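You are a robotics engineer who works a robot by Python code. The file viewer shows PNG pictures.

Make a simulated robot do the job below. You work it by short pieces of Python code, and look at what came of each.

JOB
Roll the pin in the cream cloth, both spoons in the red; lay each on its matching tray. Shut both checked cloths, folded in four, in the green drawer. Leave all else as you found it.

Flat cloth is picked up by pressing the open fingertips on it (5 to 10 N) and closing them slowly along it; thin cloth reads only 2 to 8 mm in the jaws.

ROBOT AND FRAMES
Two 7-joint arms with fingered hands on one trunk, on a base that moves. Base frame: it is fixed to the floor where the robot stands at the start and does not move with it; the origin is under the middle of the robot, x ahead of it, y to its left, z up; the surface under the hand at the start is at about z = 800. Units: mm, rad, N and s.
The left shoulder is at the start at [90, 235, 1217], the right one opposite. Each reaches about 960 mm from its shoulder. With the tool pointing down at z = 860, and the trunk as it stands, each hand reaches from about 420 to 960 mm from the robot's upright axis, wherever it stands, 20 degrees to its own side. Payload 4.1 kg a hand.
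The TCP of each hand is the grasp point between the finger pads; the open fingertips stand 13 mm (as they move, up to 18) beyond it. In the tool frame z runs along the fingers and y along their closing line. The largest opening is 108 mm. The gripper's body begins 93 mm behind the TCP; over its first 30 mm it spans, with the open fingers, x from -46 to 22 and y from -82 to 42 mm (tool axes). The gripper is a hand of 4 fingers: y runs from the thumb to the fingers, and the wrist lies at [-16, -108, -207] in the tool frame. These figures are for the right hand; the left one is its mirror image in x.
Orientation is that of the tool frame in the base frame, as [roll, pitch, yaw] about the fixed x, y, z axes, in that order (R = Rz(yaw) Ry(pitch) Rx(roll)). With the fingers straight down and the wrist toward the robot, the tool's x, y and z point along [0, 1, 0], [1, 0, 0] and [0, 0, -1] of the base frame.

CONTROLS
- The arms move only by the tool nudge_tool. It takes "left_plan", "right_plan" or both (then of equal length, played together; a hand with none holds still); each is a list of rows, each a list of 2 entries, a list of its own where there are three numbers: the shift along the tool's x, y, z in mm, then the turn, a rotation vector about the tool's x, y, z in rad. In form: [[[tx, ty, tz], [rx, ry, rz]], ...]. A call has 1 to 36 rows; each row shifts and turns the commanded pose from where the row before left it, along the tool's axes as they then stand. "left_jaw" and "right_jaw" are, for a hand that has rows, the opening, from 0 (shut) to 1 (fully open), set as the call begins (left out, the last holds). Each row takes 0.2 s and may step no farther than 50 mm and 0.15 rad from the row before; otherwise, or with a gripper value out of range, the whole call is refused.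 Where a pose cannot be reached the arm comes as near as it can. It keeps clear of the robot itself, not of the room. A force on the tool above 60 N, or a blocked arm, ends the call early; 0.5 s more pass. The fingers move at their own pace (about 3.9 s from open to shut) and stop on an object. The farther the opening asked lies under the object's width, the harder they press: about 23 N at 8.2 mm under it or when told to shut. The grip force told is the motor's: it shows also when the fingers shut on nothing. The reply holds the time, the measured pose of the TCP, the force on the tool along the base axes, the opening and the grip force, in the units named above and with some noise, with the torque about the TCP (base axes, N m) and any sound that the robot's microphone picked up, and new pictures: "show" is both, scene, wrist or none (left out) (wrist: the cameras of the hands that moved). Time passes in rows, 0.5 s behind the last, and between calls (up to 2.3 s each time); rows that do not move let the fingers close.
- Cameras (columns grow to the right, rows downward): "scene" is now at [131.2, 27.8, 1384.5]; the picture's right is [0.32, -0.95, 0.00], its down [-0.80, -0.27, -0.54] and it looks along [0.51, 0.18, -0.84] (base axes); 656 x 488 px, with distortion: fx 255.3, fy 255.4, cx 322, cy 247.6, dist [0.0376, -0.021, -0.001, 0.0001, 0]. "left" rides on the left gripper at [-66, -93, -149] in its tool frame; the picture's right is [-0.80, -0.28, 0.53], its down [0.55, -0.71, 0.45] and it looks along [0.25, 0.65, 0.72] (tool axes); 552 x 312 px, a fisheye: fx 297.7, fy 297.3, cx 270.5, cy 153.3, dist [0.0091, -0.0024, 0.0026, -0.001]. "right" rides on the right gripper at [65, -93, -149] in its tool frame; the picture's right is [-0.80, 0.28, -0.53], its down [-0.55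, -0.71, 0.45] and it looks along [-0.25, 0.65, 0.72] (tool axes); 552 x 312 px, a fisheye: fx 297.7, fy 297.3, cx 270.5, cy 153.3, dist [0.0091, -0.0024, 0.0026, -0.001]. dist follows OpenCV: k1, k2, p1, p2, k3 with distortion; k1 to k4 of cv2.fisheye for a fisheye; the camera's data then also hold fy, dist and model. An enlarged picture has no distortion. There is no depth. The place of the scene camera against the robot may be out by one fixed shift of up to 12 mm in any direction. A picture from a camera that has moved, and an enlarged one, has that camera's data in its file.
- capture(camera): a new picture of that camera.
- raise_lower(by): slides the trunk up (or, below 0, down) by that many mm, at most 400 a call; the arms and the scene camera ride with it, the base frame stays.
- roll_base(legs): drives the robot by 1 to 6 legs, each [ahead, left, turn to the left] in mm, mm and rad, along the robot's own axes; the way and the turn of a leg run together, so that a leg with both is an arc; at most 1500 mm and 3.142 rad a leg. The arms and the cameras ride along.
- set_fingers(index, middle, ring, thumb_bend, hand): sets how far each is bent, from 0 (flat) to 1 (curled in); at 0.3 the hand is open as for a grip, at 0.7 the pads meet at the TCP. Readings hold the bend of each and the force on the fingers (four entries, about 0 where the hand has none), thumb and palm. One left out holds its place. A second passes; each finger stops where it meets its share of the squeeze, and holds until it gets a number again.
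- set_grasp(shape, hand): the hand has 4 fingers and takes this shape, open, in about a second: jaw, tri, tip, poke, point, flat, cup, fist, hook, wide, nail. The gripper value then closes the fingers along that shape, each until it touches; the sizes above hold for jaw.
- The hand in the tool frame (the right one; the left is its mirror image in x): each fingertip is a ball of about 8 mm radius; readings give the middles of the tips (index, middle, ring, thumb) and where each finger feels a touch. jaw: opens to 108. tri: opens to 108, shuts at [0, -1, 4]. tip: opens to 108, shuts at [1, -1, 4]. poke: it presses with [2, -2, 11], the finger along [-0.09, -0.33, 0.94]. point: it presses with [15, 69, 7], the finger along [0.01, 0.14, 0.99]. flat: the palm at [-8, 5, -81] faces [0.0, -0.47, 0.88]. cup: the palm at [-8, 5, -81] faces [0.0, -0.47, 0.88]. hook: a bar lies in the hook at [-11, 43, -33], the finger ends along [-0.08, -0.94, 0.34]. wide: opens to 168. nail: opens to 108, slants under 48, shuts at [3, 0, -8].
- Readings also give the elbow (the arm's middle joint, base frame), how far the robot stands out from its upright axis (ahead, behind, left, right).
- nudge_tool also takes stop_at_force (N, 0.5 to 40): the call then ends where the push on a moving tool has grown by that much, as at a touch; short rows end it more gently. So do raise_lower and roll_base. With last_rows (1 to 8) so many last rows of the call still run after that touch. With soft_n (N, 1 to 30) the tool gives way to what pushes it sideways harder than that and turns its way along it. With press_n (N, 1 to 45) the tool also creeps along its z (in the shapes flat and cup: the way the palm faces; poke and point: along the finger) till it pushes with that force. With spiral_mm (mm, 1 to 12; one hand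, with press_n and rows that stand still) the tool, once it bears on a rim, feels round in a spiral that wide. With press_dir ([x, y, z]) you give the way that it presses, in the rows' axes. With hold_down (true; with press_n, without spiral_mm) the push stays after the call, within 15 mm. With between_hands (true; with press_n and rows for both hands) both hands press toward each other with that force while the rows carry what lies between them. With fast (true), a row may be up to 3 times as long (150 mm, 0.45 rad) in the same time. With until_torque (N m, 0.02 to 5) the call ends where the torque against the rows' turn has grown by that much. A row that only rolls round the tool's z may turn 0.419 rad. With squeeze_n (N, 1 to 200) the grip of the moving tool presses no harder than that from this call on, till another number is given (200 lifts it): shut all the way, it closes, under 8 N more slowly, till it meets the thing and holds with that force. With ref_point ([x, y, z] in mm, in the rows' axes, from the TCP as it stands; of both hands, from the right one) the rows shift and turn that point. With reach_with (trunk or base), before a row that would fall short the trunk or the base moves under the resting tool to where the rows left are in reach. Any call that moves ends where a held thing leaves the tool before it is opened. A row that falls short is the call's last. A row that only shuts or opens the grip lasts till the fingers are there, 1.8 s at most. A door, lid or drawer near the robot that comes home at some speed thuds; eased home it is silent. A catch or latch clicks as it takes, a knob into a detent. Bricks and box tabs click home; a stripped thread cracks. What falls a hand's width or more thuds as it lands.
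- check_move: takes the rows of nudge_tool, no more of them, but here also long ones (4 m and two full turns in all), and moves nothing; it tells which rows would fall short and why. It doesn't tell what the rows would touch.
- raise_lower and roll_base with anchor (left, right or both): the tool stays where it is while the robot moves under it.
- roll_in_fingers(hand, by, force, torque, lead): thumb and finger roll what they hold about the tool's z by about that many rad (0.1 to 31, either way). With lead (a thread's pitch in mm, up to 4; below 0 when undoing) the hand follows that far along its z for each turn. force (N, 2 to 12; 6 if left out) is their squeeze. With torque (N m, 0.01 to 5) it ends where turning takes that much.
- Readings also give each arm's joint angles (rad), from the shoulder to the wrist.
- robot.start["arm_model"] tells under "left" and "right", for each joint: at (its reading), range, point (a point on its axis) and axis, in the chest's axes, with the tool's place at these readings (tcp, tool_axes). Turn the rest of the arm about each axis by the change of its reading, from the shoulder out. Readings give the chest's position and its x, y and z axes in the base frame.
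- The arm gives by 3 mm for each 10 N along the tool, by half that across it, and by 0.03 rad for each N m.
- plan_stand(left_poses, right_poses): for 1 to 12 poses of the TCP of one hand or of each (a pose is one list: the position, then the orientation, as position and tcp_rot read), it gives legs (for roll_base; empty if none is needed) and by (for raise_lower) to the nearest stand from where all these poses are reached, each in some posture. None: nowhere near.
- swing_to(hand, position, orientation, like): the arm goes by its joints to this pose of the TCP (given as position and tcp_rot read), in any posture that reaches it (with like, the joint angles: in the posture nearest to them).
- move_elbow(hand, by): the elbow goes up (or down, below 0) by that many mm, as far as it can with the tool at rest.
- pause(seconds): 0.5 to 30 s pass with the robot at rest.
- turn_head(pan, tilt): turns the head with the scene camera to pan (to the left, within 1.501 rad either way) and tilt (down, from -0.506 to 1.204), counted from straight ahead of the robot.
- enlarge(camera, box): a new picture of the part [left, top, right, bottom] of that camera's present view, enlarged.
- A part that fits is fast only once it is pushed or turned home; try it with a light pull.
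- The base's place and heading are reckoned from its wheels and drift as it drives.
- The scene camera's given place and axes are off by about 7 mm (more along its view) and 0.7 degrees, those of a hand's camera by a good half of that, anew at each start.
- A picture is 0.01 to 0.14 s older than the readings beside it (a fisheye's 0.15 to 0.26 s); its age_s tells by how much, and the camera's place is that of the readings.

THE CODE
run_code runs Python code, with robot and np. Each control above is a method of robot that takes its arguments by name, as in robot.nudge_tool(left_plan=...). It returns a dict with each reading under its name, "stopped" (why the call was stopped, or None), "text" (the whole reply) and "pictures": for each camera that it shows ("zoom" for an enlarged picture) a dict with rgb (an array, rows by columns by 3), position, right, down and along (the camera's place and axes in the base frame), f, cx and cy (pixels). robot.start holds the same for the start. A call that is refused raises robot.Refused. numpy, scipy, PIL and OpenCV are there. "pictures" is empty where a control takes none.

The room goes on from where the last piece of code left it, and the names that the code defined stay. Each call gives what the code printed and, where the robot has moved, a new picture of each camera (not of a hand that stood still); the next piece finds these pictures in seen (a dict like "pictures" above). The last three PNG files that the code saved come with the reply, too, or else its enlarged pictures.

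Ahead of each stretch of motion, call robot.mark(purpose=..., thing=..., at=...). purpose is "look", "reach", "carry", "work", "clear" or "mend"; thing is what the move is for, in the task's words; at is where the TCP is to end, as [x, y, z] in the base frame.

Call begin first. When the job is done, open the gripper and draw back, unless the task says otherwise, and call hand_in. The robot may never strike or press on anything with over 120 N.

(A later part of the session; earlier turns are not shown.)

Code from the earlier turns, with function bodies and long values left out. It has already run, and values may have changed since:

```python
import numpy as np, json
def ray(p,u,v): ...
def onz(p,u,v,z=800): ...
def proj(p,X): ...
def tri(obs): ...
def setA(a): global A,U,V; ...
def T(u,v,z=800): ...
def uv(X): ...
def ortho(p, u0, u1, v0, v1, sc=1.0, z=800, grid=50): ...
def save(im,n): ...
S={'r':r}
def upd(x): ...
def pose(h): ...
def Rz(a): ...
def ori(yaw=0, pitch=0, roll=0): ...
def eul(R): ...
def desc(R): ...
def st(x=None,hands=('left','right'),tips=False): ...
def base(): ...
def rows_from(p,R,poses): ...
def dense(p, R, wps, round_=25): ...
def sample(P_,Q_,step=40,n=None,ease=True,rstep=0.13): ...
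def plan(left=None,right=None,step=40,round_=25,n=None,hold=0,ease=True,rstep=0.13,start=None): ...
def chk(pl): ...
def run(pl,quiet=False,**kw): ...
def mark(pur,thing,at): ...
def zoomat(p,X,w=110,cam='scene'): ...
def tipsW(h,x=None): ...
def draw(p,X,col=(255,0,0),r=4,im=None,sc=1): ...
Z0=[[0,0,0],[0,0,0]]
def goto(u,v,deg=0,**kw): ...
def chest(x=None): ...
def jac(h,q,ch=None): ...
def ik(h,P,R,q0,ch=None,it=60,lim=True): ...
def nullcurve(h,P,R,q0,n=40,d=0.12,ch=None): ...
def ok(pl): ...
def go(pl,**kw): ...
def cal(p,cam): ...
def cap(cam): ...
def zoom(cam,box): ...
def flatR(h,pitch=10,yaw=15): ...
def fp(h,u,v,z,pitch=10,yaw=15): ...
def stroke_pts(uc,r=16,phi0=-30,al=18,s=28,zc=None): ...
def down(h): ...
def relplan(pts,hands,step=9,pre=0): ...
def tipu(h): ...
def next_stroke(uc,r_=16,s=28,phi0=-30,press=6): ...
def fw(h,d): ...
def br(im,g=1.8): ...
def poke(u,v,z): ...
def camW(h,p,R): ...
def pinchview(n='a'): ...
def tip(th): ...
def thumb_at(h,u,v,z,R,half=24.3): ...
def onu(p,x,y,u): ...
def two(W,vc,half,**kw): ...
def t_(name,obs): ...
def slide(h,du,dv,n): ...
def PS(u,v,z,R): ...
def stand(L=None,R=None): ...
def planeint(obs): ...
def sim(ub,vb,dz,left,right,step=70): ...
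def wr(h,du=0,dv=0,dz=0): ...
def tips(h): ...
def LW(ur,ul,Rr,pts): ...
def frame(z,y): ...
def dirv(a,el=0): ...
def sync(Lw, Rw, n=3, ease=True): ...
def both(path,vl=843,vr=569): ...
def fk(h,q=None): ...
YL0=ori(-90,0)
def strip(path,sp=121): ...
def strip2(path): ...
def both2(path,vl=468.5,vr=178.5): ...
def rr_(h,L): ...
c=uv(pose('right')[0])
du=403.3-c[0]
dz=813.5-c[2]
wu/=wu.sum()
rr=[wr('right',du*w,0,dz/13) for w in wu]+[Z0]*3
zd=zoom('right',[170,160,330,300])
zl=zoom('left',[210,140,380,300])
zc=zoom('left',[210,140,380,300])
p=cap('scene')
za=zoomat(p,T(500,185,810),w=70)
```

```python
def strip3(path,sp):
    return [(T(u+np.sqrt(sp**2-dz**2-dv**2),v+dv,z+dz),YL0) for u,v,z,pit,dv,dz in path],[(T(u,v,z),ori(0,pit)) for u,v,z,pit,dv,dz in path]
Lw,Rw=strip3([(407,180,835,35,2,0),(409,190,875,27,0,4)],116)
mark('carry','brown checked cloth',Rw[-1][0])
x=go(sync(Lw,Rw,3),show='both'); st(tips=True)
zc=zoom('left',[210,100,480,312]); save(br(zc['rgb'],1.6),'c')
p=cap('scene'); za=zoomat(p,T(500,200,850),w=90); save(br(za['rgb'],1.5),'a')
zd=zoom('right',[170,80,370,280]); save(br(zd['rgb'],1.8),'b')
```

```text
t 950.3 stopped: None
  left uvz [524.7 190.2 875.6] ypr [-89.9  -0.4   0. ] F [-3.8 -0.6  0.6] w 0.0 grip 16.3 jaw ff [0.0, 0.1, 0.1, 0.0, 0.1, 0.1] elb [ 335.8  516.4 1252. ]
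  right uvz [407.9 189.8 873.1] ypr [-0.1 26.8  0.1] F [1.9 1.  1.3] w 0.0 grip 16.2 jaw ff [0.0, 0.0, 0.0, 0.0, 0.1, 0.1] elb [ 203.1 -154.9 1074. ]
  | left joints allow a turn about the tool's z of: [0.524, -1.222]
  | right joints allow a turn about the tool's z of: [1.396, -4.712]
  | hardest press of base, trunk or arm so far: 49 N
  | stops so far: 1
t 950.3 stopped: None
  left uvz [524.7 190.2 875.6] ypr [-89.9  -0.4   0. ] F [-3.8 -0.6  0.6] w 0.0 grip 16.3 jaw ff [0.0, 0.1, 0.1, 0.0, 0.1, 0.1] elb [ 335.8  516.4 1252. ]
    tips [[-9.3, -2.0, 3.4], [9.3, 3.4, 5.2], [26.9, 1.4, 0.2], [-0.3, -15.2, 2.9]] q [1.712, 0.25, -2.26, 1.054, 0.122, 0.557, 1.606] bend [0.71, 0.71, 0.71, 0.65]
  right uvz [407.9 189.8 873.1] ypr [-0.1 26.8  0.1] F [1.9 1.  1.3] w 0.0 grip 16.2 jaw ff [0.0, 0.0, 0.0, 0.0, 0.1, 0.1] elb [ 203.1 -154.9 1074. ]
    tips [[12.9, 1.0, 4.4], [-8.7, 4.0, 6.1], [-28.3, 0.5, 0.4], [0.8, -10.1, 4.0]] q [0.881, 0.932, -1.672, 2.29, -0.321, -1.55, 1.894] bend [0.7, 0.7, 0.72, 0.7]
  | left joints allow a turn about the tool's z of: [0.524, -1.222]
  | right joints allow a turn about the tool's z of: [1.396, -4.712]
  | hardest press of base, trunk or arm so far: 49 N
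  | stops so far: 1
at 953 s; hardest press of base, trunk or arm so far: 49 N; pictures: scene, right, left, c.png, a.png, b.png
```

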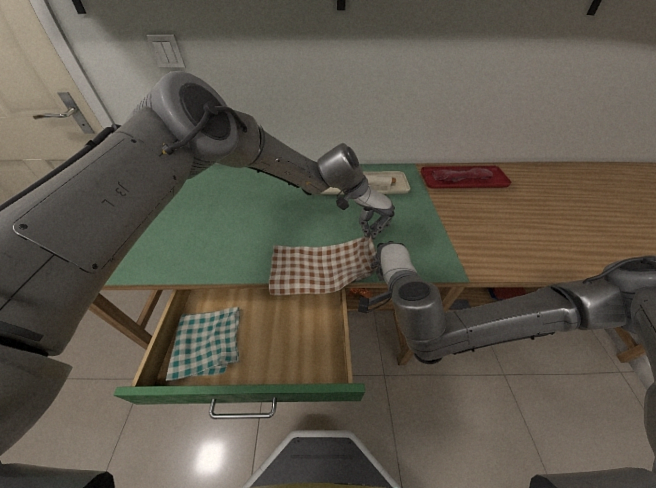

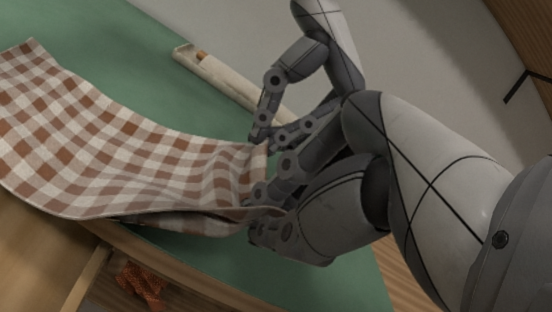

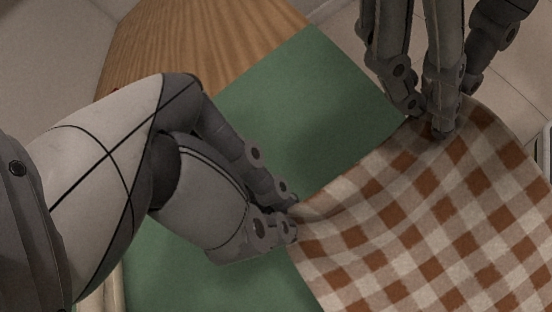

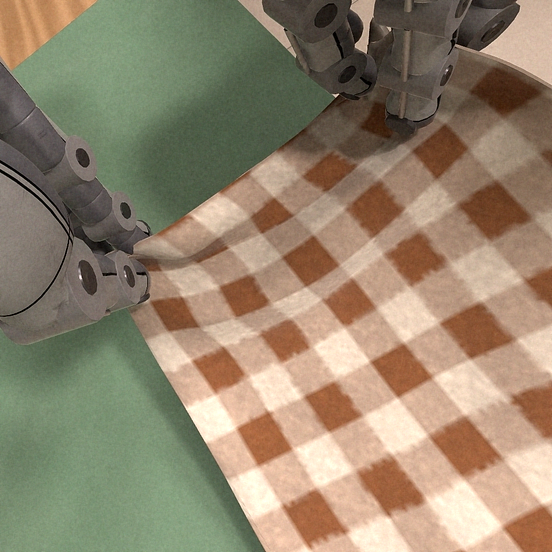

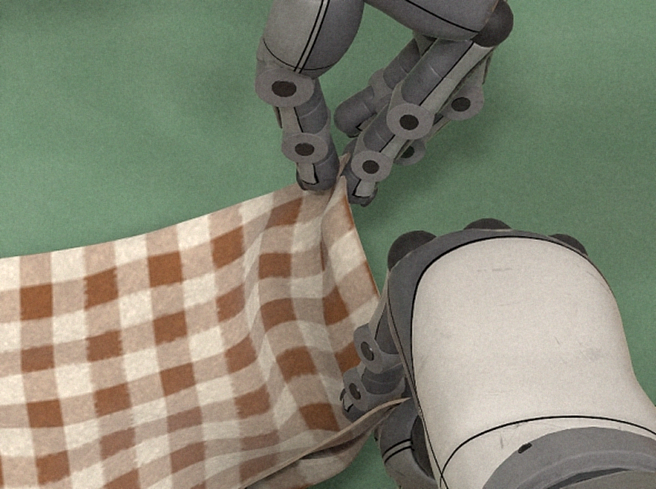

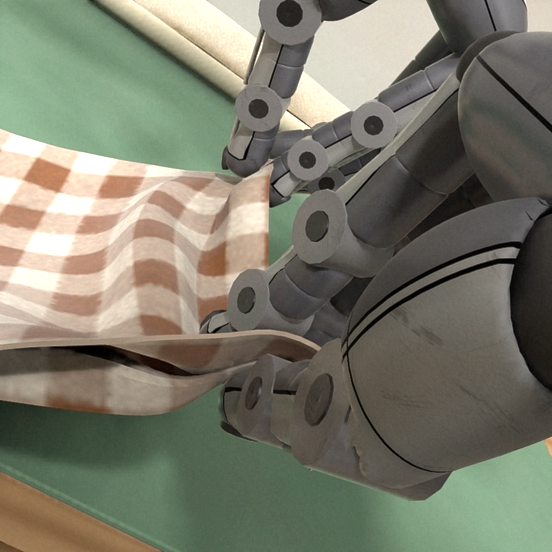

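```python
La,Ra_=strip3([(409,235,945,14,-1,12)],110); Lb,Rb_=strip3([(410,280,1018,0,-3,22)],107)
mark('carry','brown checked cloth',Rb_[-1][0])
x=go(sync(La+Lb,Ra_+Rb_,5))
mark('carry','brown checked cloth',T(243,315,1018))
x=goto(-304,370); x=upd(robot.pause(seconds=0.8)); st()
p=cap('scene'); za=zoomat(p,T(290,420,800),w=200); save(br(za['rgb'],1.5),'a')
zr=zoom('right',[110,130,310,312]); save(br(zr['rgb'],1.6),'b')
zl=zoom('left',[290,130,520,312]); save(br(zl['rgb'],1.6),'c')
```

```text
t 956.8 stopped: None
  left uvz [ 514.1  278.3 1039.7] ypr [-89.9   0.1   0.1] F [-4.8 -0.8  1.1] w 0.0 grip 16.4 jaw ff [0.0, 0.0, 0.1, 0.1, 0.1, 0.0] elb [ 305.7  604.9 1388. ]
  right uvz [ 410.   280.7 1018.4] ypr [ 0.2  0.1 -0.1] F [2.2 2.  1.3] w 0.0 grip 15.9 jaw ff [0.0, 0.0, 0.0, 0.0, 0.0, 0.0] elb [ 294.9  -74.8 1188. ]
  | left joints allow a turn about the tool's z of: [1.222, -1.396]
  | right joints allow a turn about the tool's z of: [1.222, -2.793]
  | hardest press of base, trunk or arm so far: 49 N
  | stops so far: 1
base (array([-301.5,  367.9,   -0. ]), 1207.9, [720.0, 290.0, 350.0, 480.0]) None
t 960.4 stopped: None
  left uvz [ 349.   312.2 1039.8] ypr [-89.9   0.    0. ] F [-5.   0.2  0.9] w 0.0 grip 15.8 jaw ff [0.1, 0.2, 0.0, 0.0, 0.0, 0.0] elb [ 139.8  639.3 1388. ]
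  right uvz [ 244.4  314.7 1017.5] ypr [ 0.1  0.2 -0.1] F [2.8 1.8 0.1] w 0.0 grip 16.6 jaw ff [0.0, 0.1, 0.1, 0.0, 0.0, 0.1] elb [ 129.4  -41.3 1187. ]
  | hardest press of base, trunk or arm so far: 49 N
  | stops so far: 1
at 963 s; hardest press of base, trunk or arm so far: 49 N; pictures: scene, right, left, a.png, b.png, c.png
```

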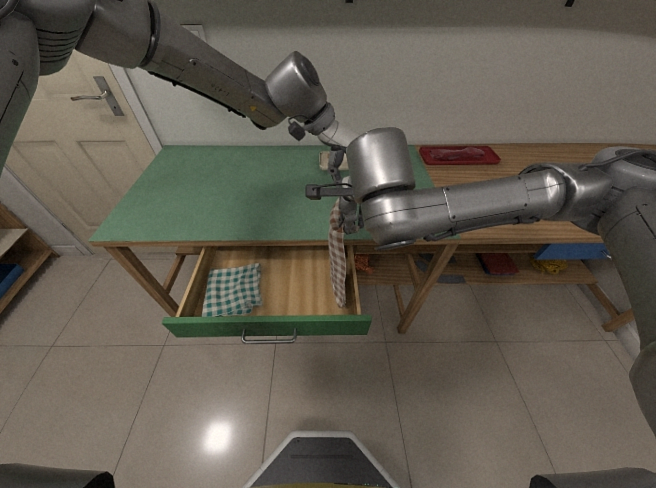

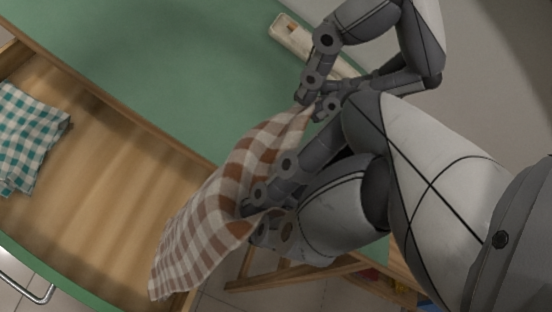

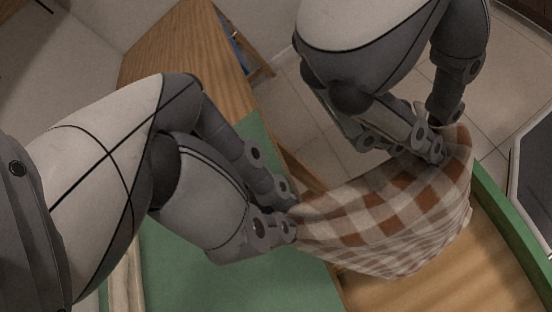

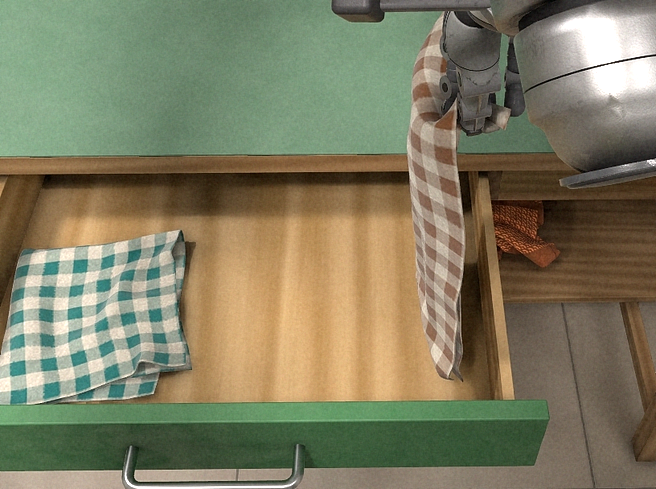

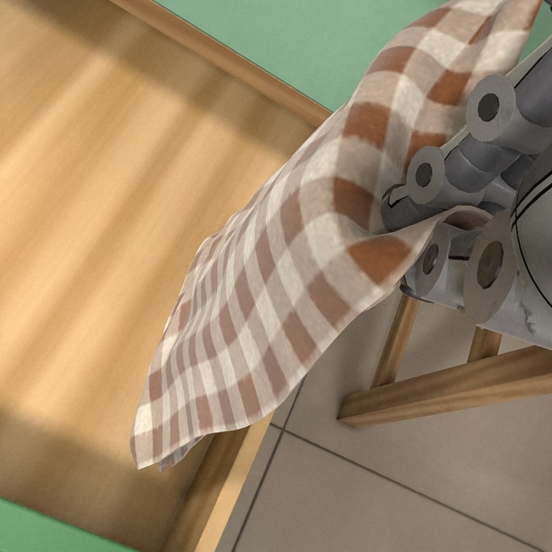

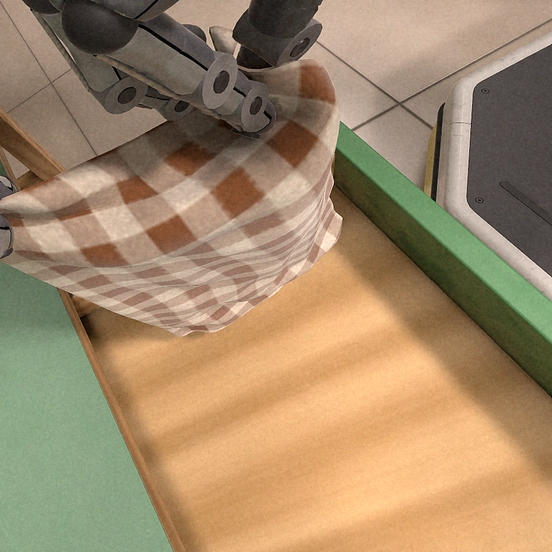

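```python
print('table edge scene',[uv(onz(za,*px,800)) for px in [(100,156),(540,153)]],'L',[uv(onz(zl,*px,800)) for px in [(75,330),(165,545)]],'R',[uv(onz(zr,*px,800)) for px in [(170,10),(325,108)]])
print('panel inner',[uv(onz(za,*px,765)) for px in [(100,403),(480,400)]],'L',[uv(onz(zl,*px,765)) for px in [(345,160),(545,345)]],'R',[uv(onz(zr,*px,765)) for px in [(10,501),(130,549)]])
print('R wall inner top',[uv(onz(za,*px,755)) for px in [(478,175),(501,398)]])
print('green right edge',[uv(onz(za,*px,690)) for px in [(182,231),(191,369),(154,397)]])
for nm,o in [('near A',[(za,447,378),(zr,138,468)]),('near B',[(za,462,381),(zr,162,470)])]:
    X,e=tri(o); print(nm,uv(X),e)
print('far',[uv(onz(zl,180,335,z)) for z in (695,710,725)],[uv(onz(zr,205,240,z)) for z in (695,710,725)])
b0=base()[0]
```

```text
table edge scene [array([398.5, 648.1, 800. ]), array([402.7, 221. , 800. ])] L [array([406.7, 314.5, 800. ]), array([407.3, 446.1, 800. ])] R [array([409.3, 442.6, 800. ]), array([410.6, 330.2, 800. ])]
panel inner [array([158.1, 603.1, 765. ]), array([160.9, 293.9, 765. ])] L [array([163.6, 284.1, 765. ]), array([161.3, 422.6, 765. ])] R [array([166.6, 361.8, 765. ]), array([167.4, 304. , 765. ])]
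R wall inner top [array([413.7, 276.8, 755. ]), array([167.6, 275.1, 755. ])]
green right edge [array([391.4, 587.6, 690. ]), array([229. , 553.1, 690. ]), array([200.7, 582.6, 690. ])]
near A [200.3 315.1 728.5] [1.9, 1.9]
near B [205.5 300.5 713. ] [2.1, 2.1]
far [array([348.8, 332.5, 695. ]), array([346.9, 334.8, 710. ]), array([344.9, 337. , 725. ])] [array([337.1, 343.1, 695. ]), array([331.3, 344.3, 710. ]), array([325.5, 345.5, 725. ])]
at 963 s; hardest press of base, trunk or arm so far: 49 N; pictures: none, as the robot has not moved
```

```python
path=[(248,303,1014,0,-3,22),(248,352,990,0,0,23),(246,416,943,0,5,22),(244,486,885,0,8,20),(243,538,835,0,10,17)]
Lw,Rw=strip3(path,106)
mark('carry','brown checked cloth',Rw[-1][0])
x=go(sync(Lw,Rw,4),show='both')
p=cap('scene'); zs=zoomat(p,T(290,420,700),w=120); save(br(ortho(zs,150,450,260,620,sc=2.0,z=686),1.4),'a')
pl_=cap('left'); pr_=cap('right')
save(br(ortho(pl_,150,450,280,580,sc=2.0,z=688),1.5),'b')
save(br(ortho(pr_,150,450,280,580,sc=2.0,z=688),1.5),'c')
```

```text
t 968.7 stopped: None
  left uvz [346.8 549.3 851.5] ypr [-89.9   0.2   0. ] F [-2.2 -0.2  3. ] w 0.0 grip 16.2 jaw ff [0.0, 0.0, 0.0, 0.0, 0.1, 0.1] elb [ 122.9  794.6 1261. ]
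  right uvz [242.8 539.5 835.5] ypr [ 0.1  0.1 -0.2] F [ 1.6  1.2 -0.9] w 0.0 grip 15.7 jaw ff [0.1, 0.0, 0.1, 0.0, 0.0, 0.1] elb [ 141.3  182.5 1075. ]
  | left joints allow a turn about the tool's z of: [6.283, -1.571]
  | right joints allow a turn about the tool's z of: [1.396, -1.396]
  | hardest press of base, trunk or arm so far: 49 N
  | stops so far: 1
at 972 s; hardest press of base, trunk or arm so far: 49 N; pictures: scene, right, left, a.png, b.png, c.png
```

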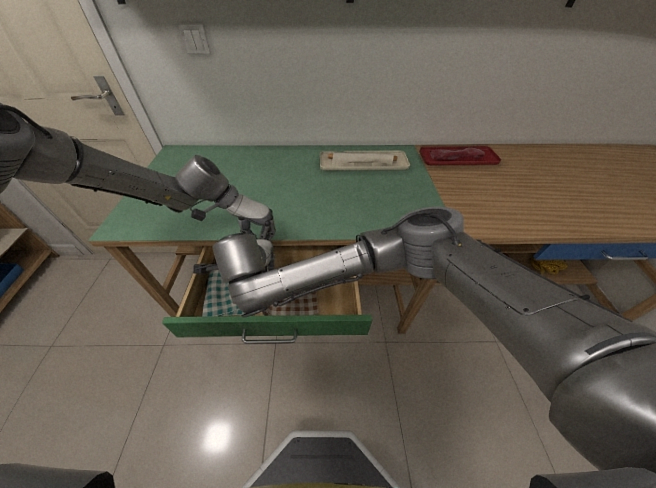

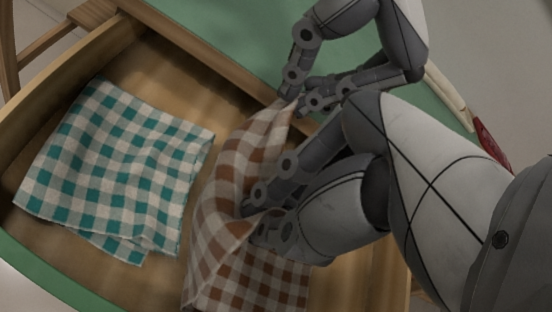

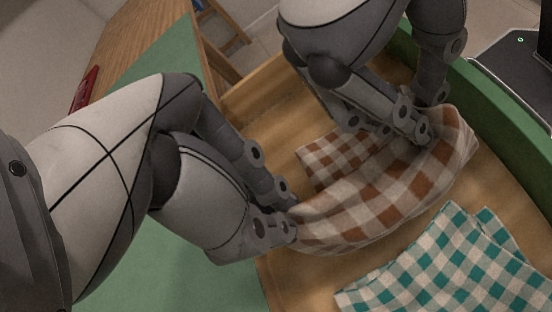

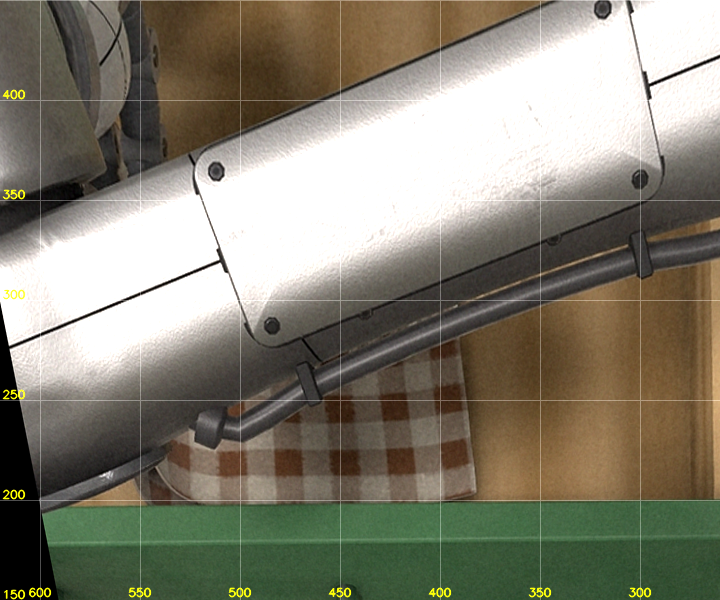

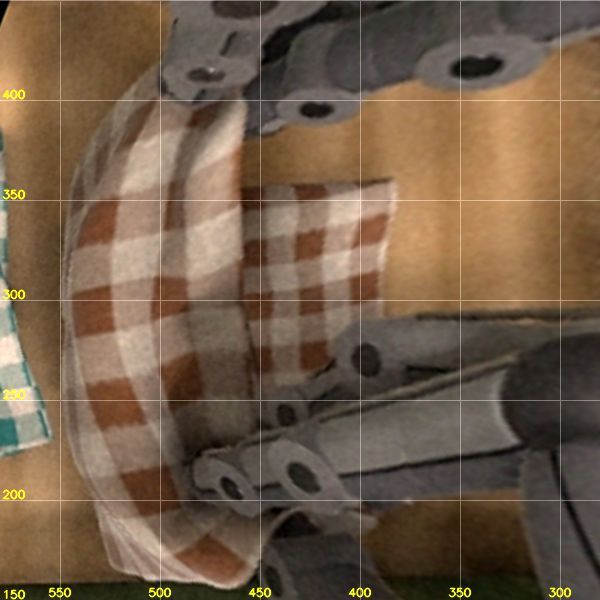

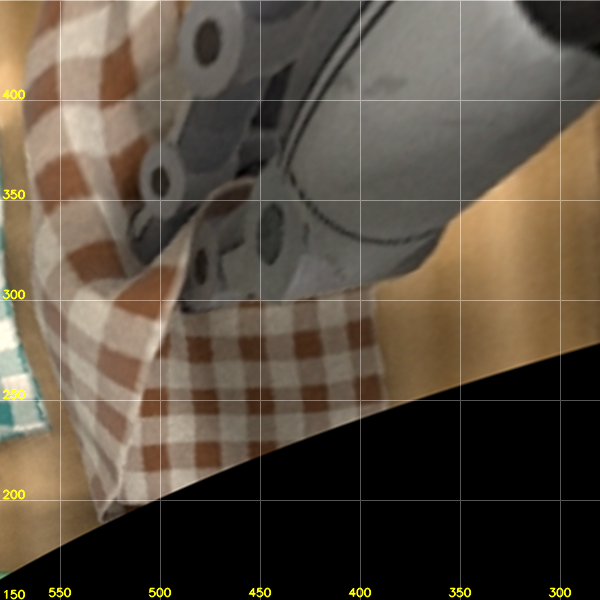

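```python
path=[(242,515,822,-1,4,15),(241,472,797,-2,-2,10),(240,434,757,-3,-5,5),(240,411,713,-2,-5,-1)]
Lw,Rw=strip3(path,105)
mark('work','brown checked cloth',Rw[-1][0])
x=go(sync(Lw,Rw,4),show='both')
pl_=cap('left'); pr_=cap('right')
save(br(ortho(pl_,150,450,300,600,sc=2.0,z=694),1.6),'b')
save(br(ortho(pr_,150,450,300,600,sc=2.0,z=694),1.6),'c')
zd=zoom('right',[170,170,330,300]); save(br(zd['rgb'],2.0),'a')
```

```text
t 977.2 stopped: None
  left uvz [344.9 405.6 712.4] ypr [-89.9   0.1   0. ] F [-2.3  2.6  2.5] w 0.0 grip 15.8 jaw ff [0.0, 0.0, 0.0, 0.1, 0.1, 0.0] elb [ 156.3  682.2 1137. ]
  right uvz [239.4 410.1 712.5] ypr [-0.  -2.1  0.1] F [0.9 0.9 1.1] w 0.0 grip 15.7 jaw ff [0.0, 0.0, 0.1, 0.1, 0.1, 0.1] elb [ 110.7   67.9 1021. ]
  | left joints allow a turn about the tool's z of: [0.698, -1.396]
  | right joints allow a turn about the tool's z of: [1.396, -2.967]
  | hardest press of base, trunk or arm so far: 49 N
  | stops so far: 1
at 980 s; hardest press of base, trunk or arm so far: 49 N; pictures: scene, right, left, b.png, c.png, a.png
```

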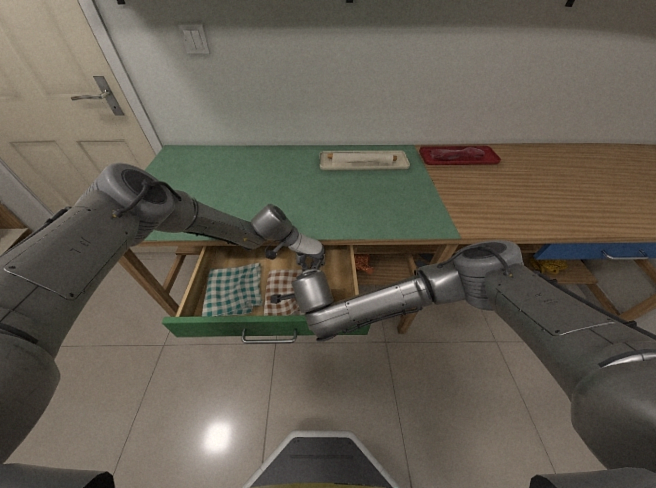

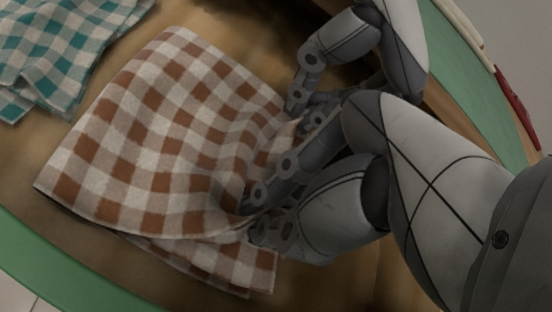

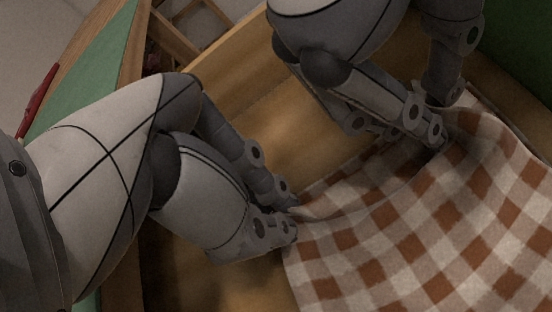

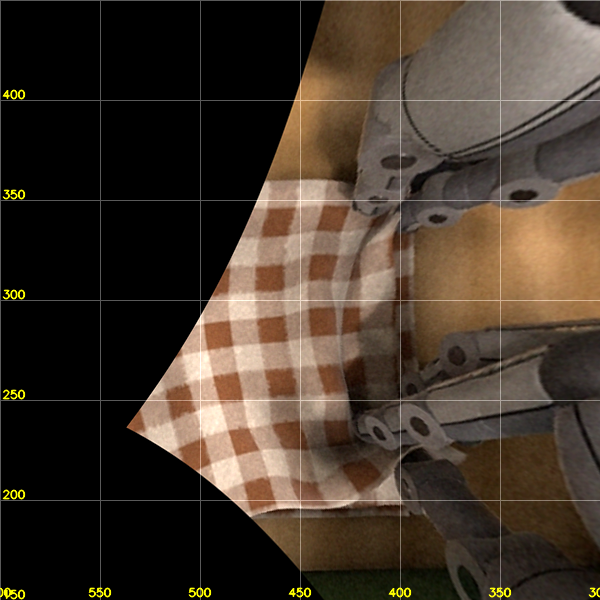

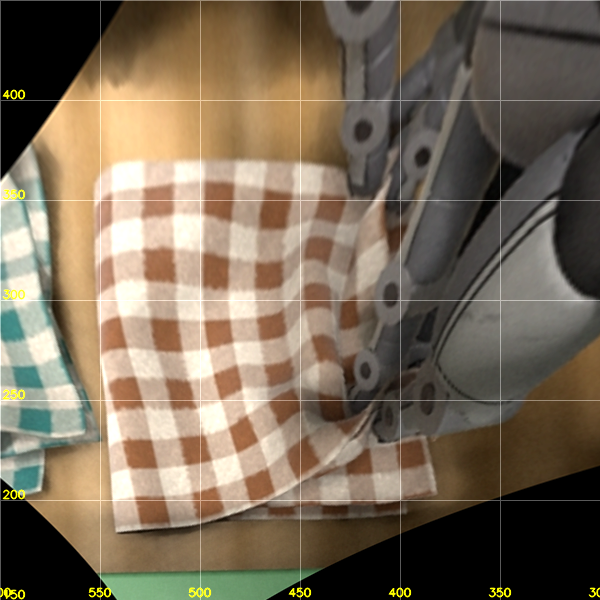

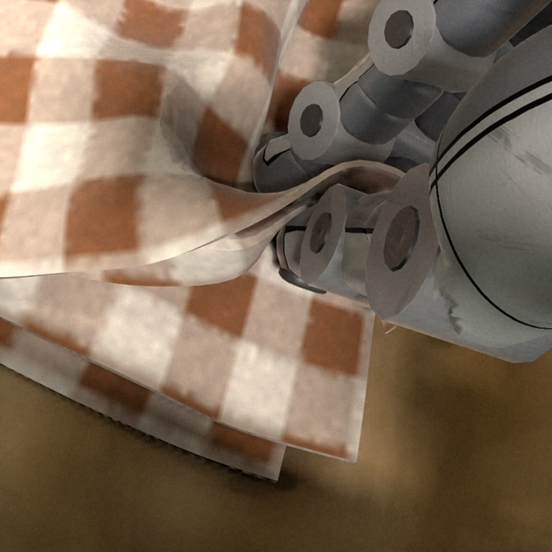

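```python
mark('clear','brown checked cloth',T(230,402,790))
x=go({'left_plan':[wr('left',0,-4,0),wr('left',0,-4,-1)],'right_plan':[wr('right',0,-4,0),wr('right',0,-4,0)]},quiet=True)
x=run({'left_plan':[Z0]*8,'right_plan':[wr('right',-2,0,0.2)]*6+[Z0]*2},left_jaw=0.3,right_jaw=0.38,show='wrist')
pl_=cap('left'); pr_=cap('right'); save(br(pl_['rgb'],1.8),'a'); save(br(pr_['rgb'],1.8),'b'); print(tips('right'),tips('left'))
```

```text
t 983.8 stopped: None
  left uvz [345.3 397.6 710.7] ypr [-90.    0.1   0. ] F [-0.5  2.3  1.1] w 32.0 grip 0.1 jaw ff [0.0, 0.0, 0.0, 0.0, 0.0, 0.1] elb [ 157.   675.9 1134. ]
  right uvz [228.  401.9 713.2] ypr [-0.  -2.2  0.1] F [0.3 1.5 0.5] w 41.3 grip 0.1 jaw ff [0.0, 0.0, 0.0, 0.0, 0.0, 0.0] elb [ 107.3   58.6 1018. ]
  | left joints allow a turn about the tool's z of: [0.698, -1.396]
  | right joints allow a turn about the tool's z of: [1.396, -2.967]
  | hardest press of base, trunk or arm so far: 49 N
  | stops so far: 1
[array([255.3, 410.2, 707. ]), array([256.8, 392.1, 708.3]), array([257.2, 373.7, 712. ]), array([199.4, 399.8, 710.8])] [array([335.9, 373.6, 706.4]), array([355.1, 373.5, 706.9]), array([373.7, 373.4, 710. ]), array([347.2, 422.4, 707.7])]
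at 984 s; hardest press of base, trunk or arm so far: 49 N; pictures: scene, right, left, a.png, b.png
```

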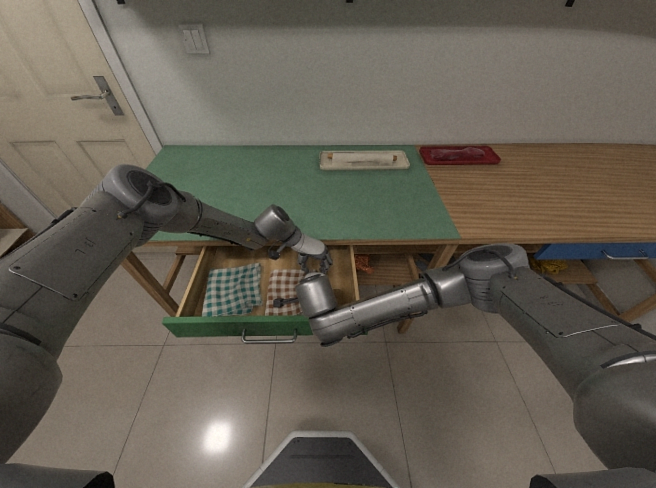

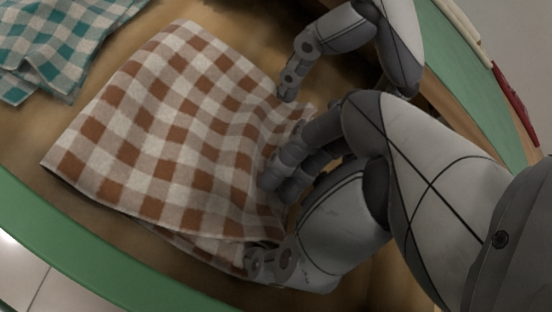

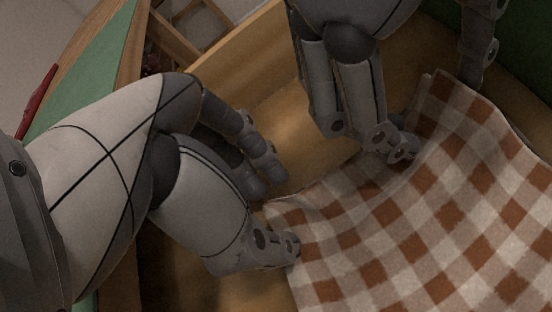

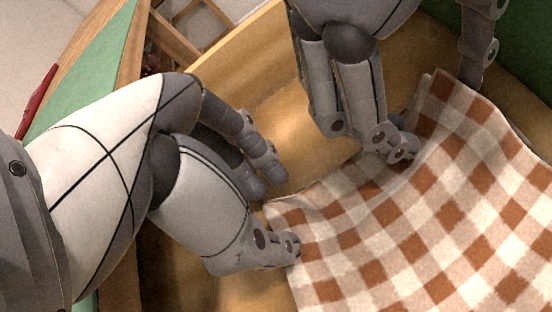

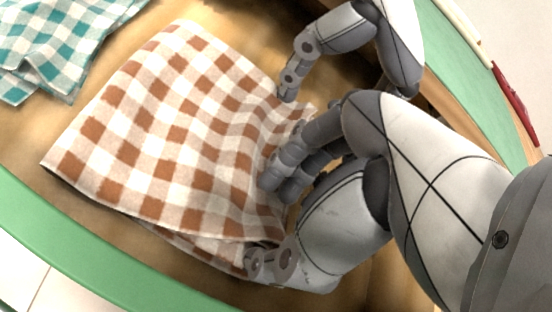

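```python
Lw=[(T(345,397,790),YL0),(T(340,420,870),ori(-80,0)),(T(270,640,900),ori(-15,20))]
Rw=[(T(225,398,728),ori(0,-2)),(T(232,396,800),ori(0,-2)),(T(245,370,880),ori(0,0)),(T(330,100,940),ori(10,10))]
pl=plan(left=Lw,right=Rw,step=36,round_=20,rstep=0.135); print(len(pl['left_plan']))
mark('clear','brown checked cloth',Rw[-1][0])
x=go(pl,show='both')
p=cap('scene'); zs=zoomat(p,T(290,520,700),w=170); save(br(zs['rgb'],1.5),'a')
z2=zoomat(p,T(285,460,700),w=75); save(br(z2['rgb'],1.5),'b')
save(br(ortho(zs,150,450,260,780,sc=1.6,z=692),1.4),'c')
```

```text
15
t 987.4 stopped: None
  left uvz [270.1 639.1 901.3] ypr [-15.3  19.9   0. ] F [-1.9  0.   1.3] w 31.9 grip 0.0 jaw ff [0.0, 0.1, 0.0, 0.0, 0.0, 0.1] elb [ -45.2  952.5 1225. ]
  right uvz [329.   99.  939.9] ypr [ 9.9 10.3  0. ] F [-0.2  0.8  0.5] w 41.3 grip 0.0 jaw ff [0.1, 0.1, 0.0, 0.0, 0.0, 0.0] elb [ -18.3 -198.1 1217. ]
  | left joints allow a turn about the tool's z of: [5.76, -1.745]
  | right joints allow a turn about the tool's z of: [1.92, -0.698]
  | hardest press of base, trunk or arm so far: 49 N
  | stops so far: 1
at 987 s; hardest press of base, trunk or arm so far: 49 N; pictures: scene, right, left, a.png, b.png, c.png
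```

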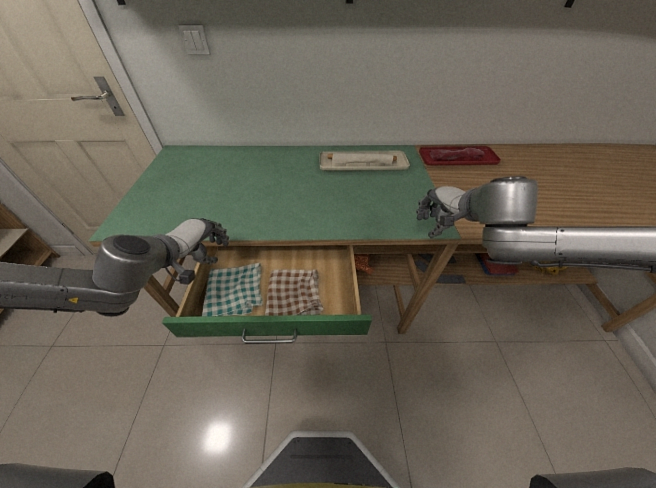

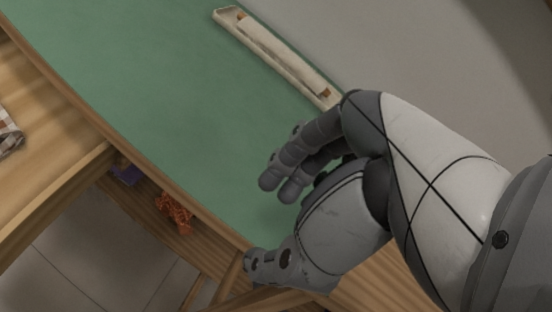

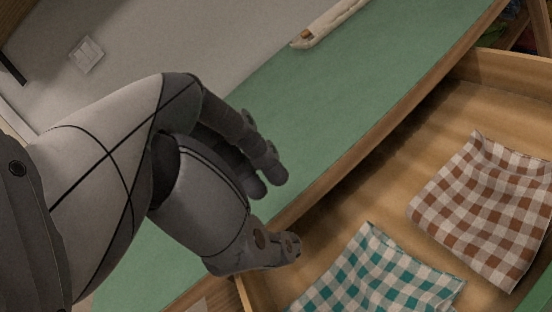

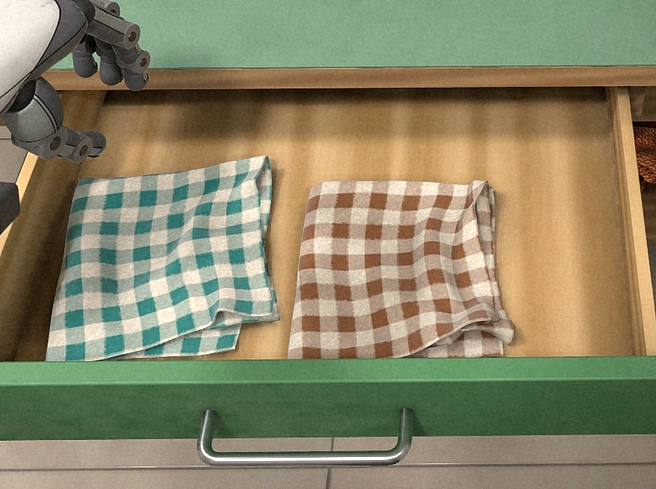

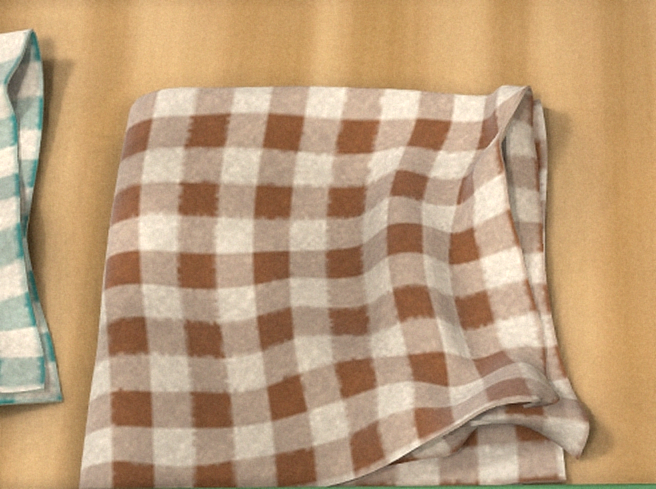

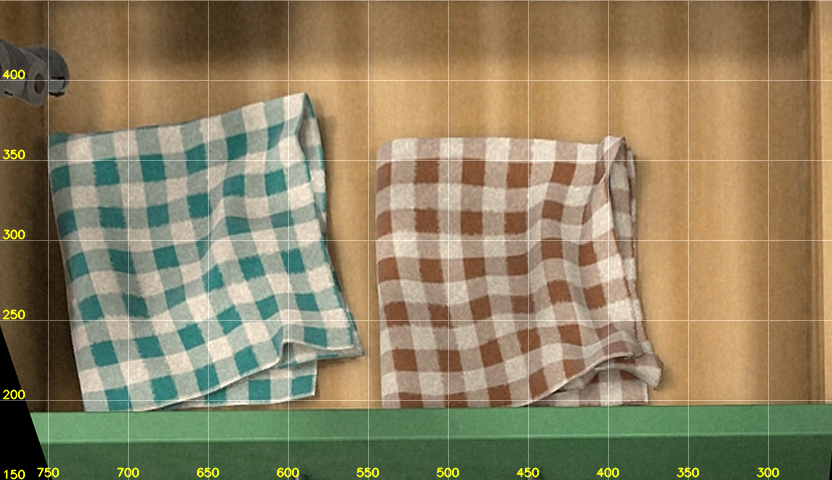

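```python
print('panel top front',[uv(onz(zs,*px,765)) for px in [(100,383),(560,379)]],'bar',[uv(onz(zs,*px,721)) for px in [(203,452),(410,452)]])
print('panel bottom',[uv(onu(zs,*px,141)) for px in [(100,439),(560,434)]])
R55=ori(0,55)
W=[(T(165,636,860),ori(-5,38)),(T(105,633,790),R55),(T(100,632,735),R55),(T(118,632,722),R55)]
pl=plan(left=W+[(T(402,632,722),R55)],step=40,round_=15)
print(len(pl['left_plan']),robot.check_move(**pl)['text'][:500])
za=zoomat(p,T(830,330,810),w=110); save(br(za['rgb'],1.4),'a')
zb=zoomat(p,T(850,-170,810),w=100); save(br(zb['rgb'],1.6),'b')
```

```text
panel top front [array([140.7, 647.7, 765. ]), array([143.9, 335.5, 765. ])] bar [array([110.6, 582. , 721. ]), array([110.7, 438.7, 721. ])]
panel bottom [array([141. , 677.9, 668.2]), array([141. , 332.3, 678.4])]
16 every row is in reach
left fingertips at the last pose, as now bent (base frame): [[643.0, 390.0, 740.0], [651.0, 407.0, 740.0], [656.0, 424.0, 742.0], [621.0, 412.0, 700.0]]
at 987 s; hardest press of base, trunk or arm so far: 49 N; pictures: scene, a.png, b.png
```

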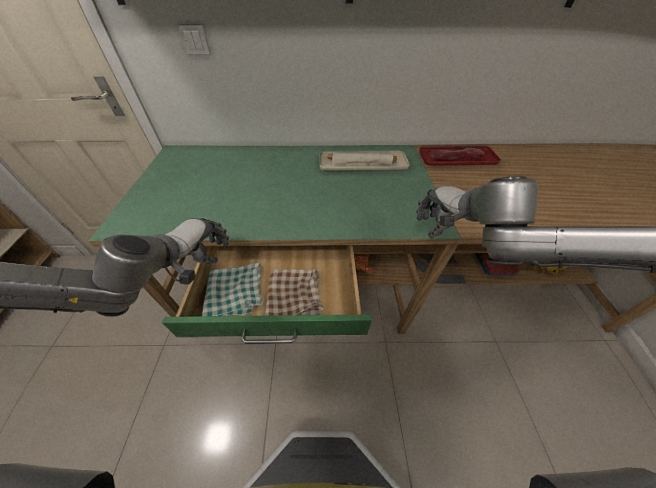

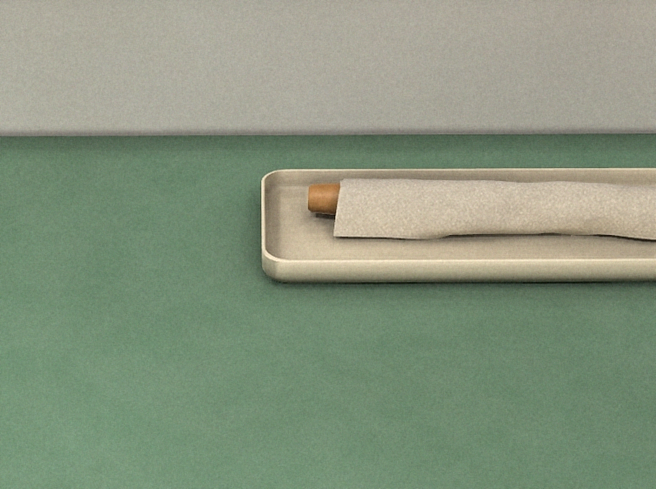

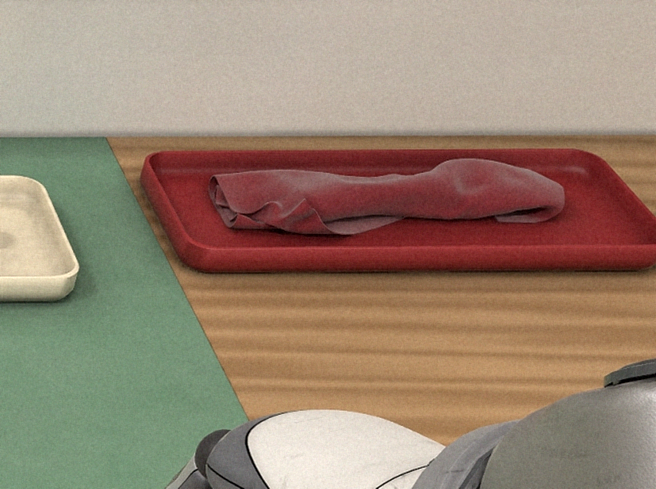

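```python
W=[(T(165,636,860),ori(-5,38)),(T(105,633,790),R55),(T(102,630,730),R55),(T(120,630,712),R55)]
mark('reach','green drawer',W[-1][0])
x=go(plan(left=W,step=32,round_=18),left_jaw=0.12,show='both'); print(tips('left'))
pts,ax,tcp=fk('left'); print([uv(a) for a in pts[3:]])
```

```text
t 989.8 stopped: None
  left uvz [119.3 630.2 712.5] ypr [-0.1 55.5  0.3] F [-4.7  2.1  1.9] w 13.1 grip 0.0 jaw ff [0.1, 2.4, 0.0, 0.0, 0.0, 0.1] elb [-105.8  885.8  971. ]
  | left joints allow a turn about the tool's z of: [4.712, -2.793]
  | hardest press of base, trunk or arm so far: 49 N
  | stops so far: 1
[array([130.5, 620.5, 721.7]), array([129.8, 640.4, 721.1]), array([128.4, 658. , 724.4]), array([112.8, 630.8, 698.6])]
[array([-106.7,  884.3,  971.6]), array([-102.3,  838.9,  871.3]), array([-115.1,  644.6,  742.1]), array([-60.2, 644.7, 744.6])]
at 990 s; hardest press of base, trunk or arm so far: 49 N; pictures: scene, left
```

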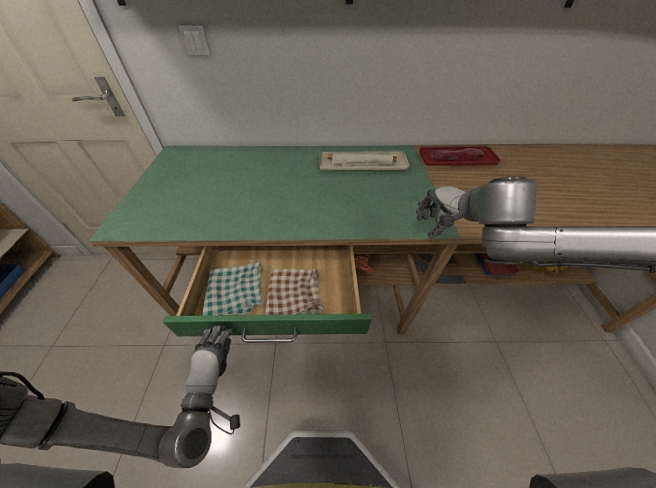

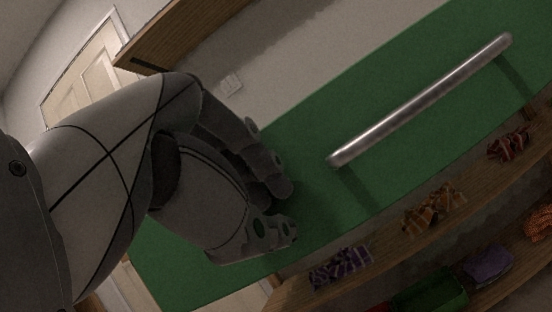

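```python
print(S['r']['left_touch']); P,R=pose('left')
for t in S['r']['left_touch']:
    try: print(uv(P+R@np.array(t,float)))
    except Exception as e: pass
zl=zoom('left',[160,60,340,260]); save(br(zl['rgb'],2.2),'a')
p=cap('scene'); zs=zoomat(p,T(130,600,730),w=90); save(br(zs['rgb'],1.5),'b')
```

```text
[None, [9.0, 34.1, 1.4], None, None]
[139.8 639.2 739.8]
at 990 s; hardest press of base, trunk or arm so far: 49 N; pictures: a.png, b.png
```

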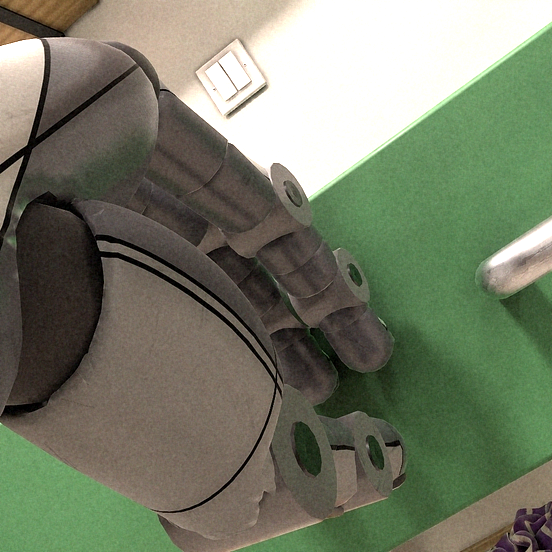

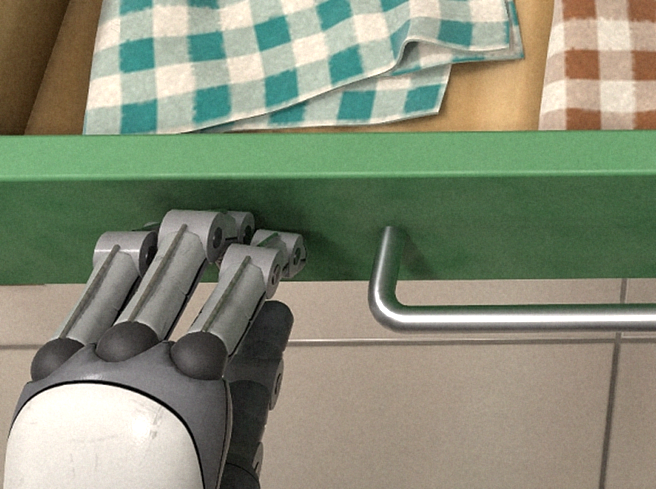

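```python
R68=ori(0,68)
mark('work','green drawer',T(398,630,703))
x=go(plan(left=[(T(170,630,703),R68),(T(362,630,703),R68)],step=20,round_=15)); print(tips('left'))
x=go({'left_plan':[wr('left',4)]*15},stop_at_force=9,show='both'); print(tips('left'),S['r']['left_touch'])
p=cap('scene'); zs=zoomat(p,T(400,510,740),w=170); save(br(zs['rgb'],1.5),'a')
```

```text
t 993.0 stopped: None
  left uvz [362.3 630.1 700.7] ypr [-0.3 67.5  0.4] F [-5.7 -0.6 -0.8] w 13.1 grip 0.1 jaw ff [2.9, 0.0, 0.0, 0.1, 0.0, 0.0] elb [ -4.3 790.7 950. ]
  | left joints allow a turn about the tool's z of: [2.793, -0.524]
  | hardest press of base, trunk or arm so far: 49 N
  | stops so far: 1
[array([371.4, 621.1, 712.2]), array([371.9, 639.9, 711.7]), array([368.7, 657.9, 714.2]), array([358.8, 630.6, 685.8])]
t 995.5 stopped: stopped in row 10 (left hand): the force on the tool changed by as much as was asked; the commanded pose now lies on the row's line, as far along as the tool got
  left uvz [393.  630.2 701.2] ypr [-0.3 67.7  0.5] F [-4.9  1.   4.1] w 12.5 grip 0.0 jaw ff [4.0, 0.0, 0.0, 0.0, 0.0, 0.0] elb [  6.8 773.8 948. ]
  | left joints allow a turn about the tool's z of: [2.793, -0.349]
  | heard: thud
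  | hardest press of base, trunk or arm so far: 49 N
  | stops so far: 1
  | stopped in row 10 (left hand): the force on the tool changed by as much as was asked; the commanded pose now lies on the row's line, as far along as the tool got
[array([403.6, 621.4, 713.5]), array([401.8, 639.5, 712.9]), array([399.4, 657.9, 714.7]), array([389.6, 630.7, 686.3])] [[-4.4, 17.3, 12.9], None, None, None]
at 995 s; hardest press of base, trunk or arm so far: 49 N; pictures: scene, left, a.png
```

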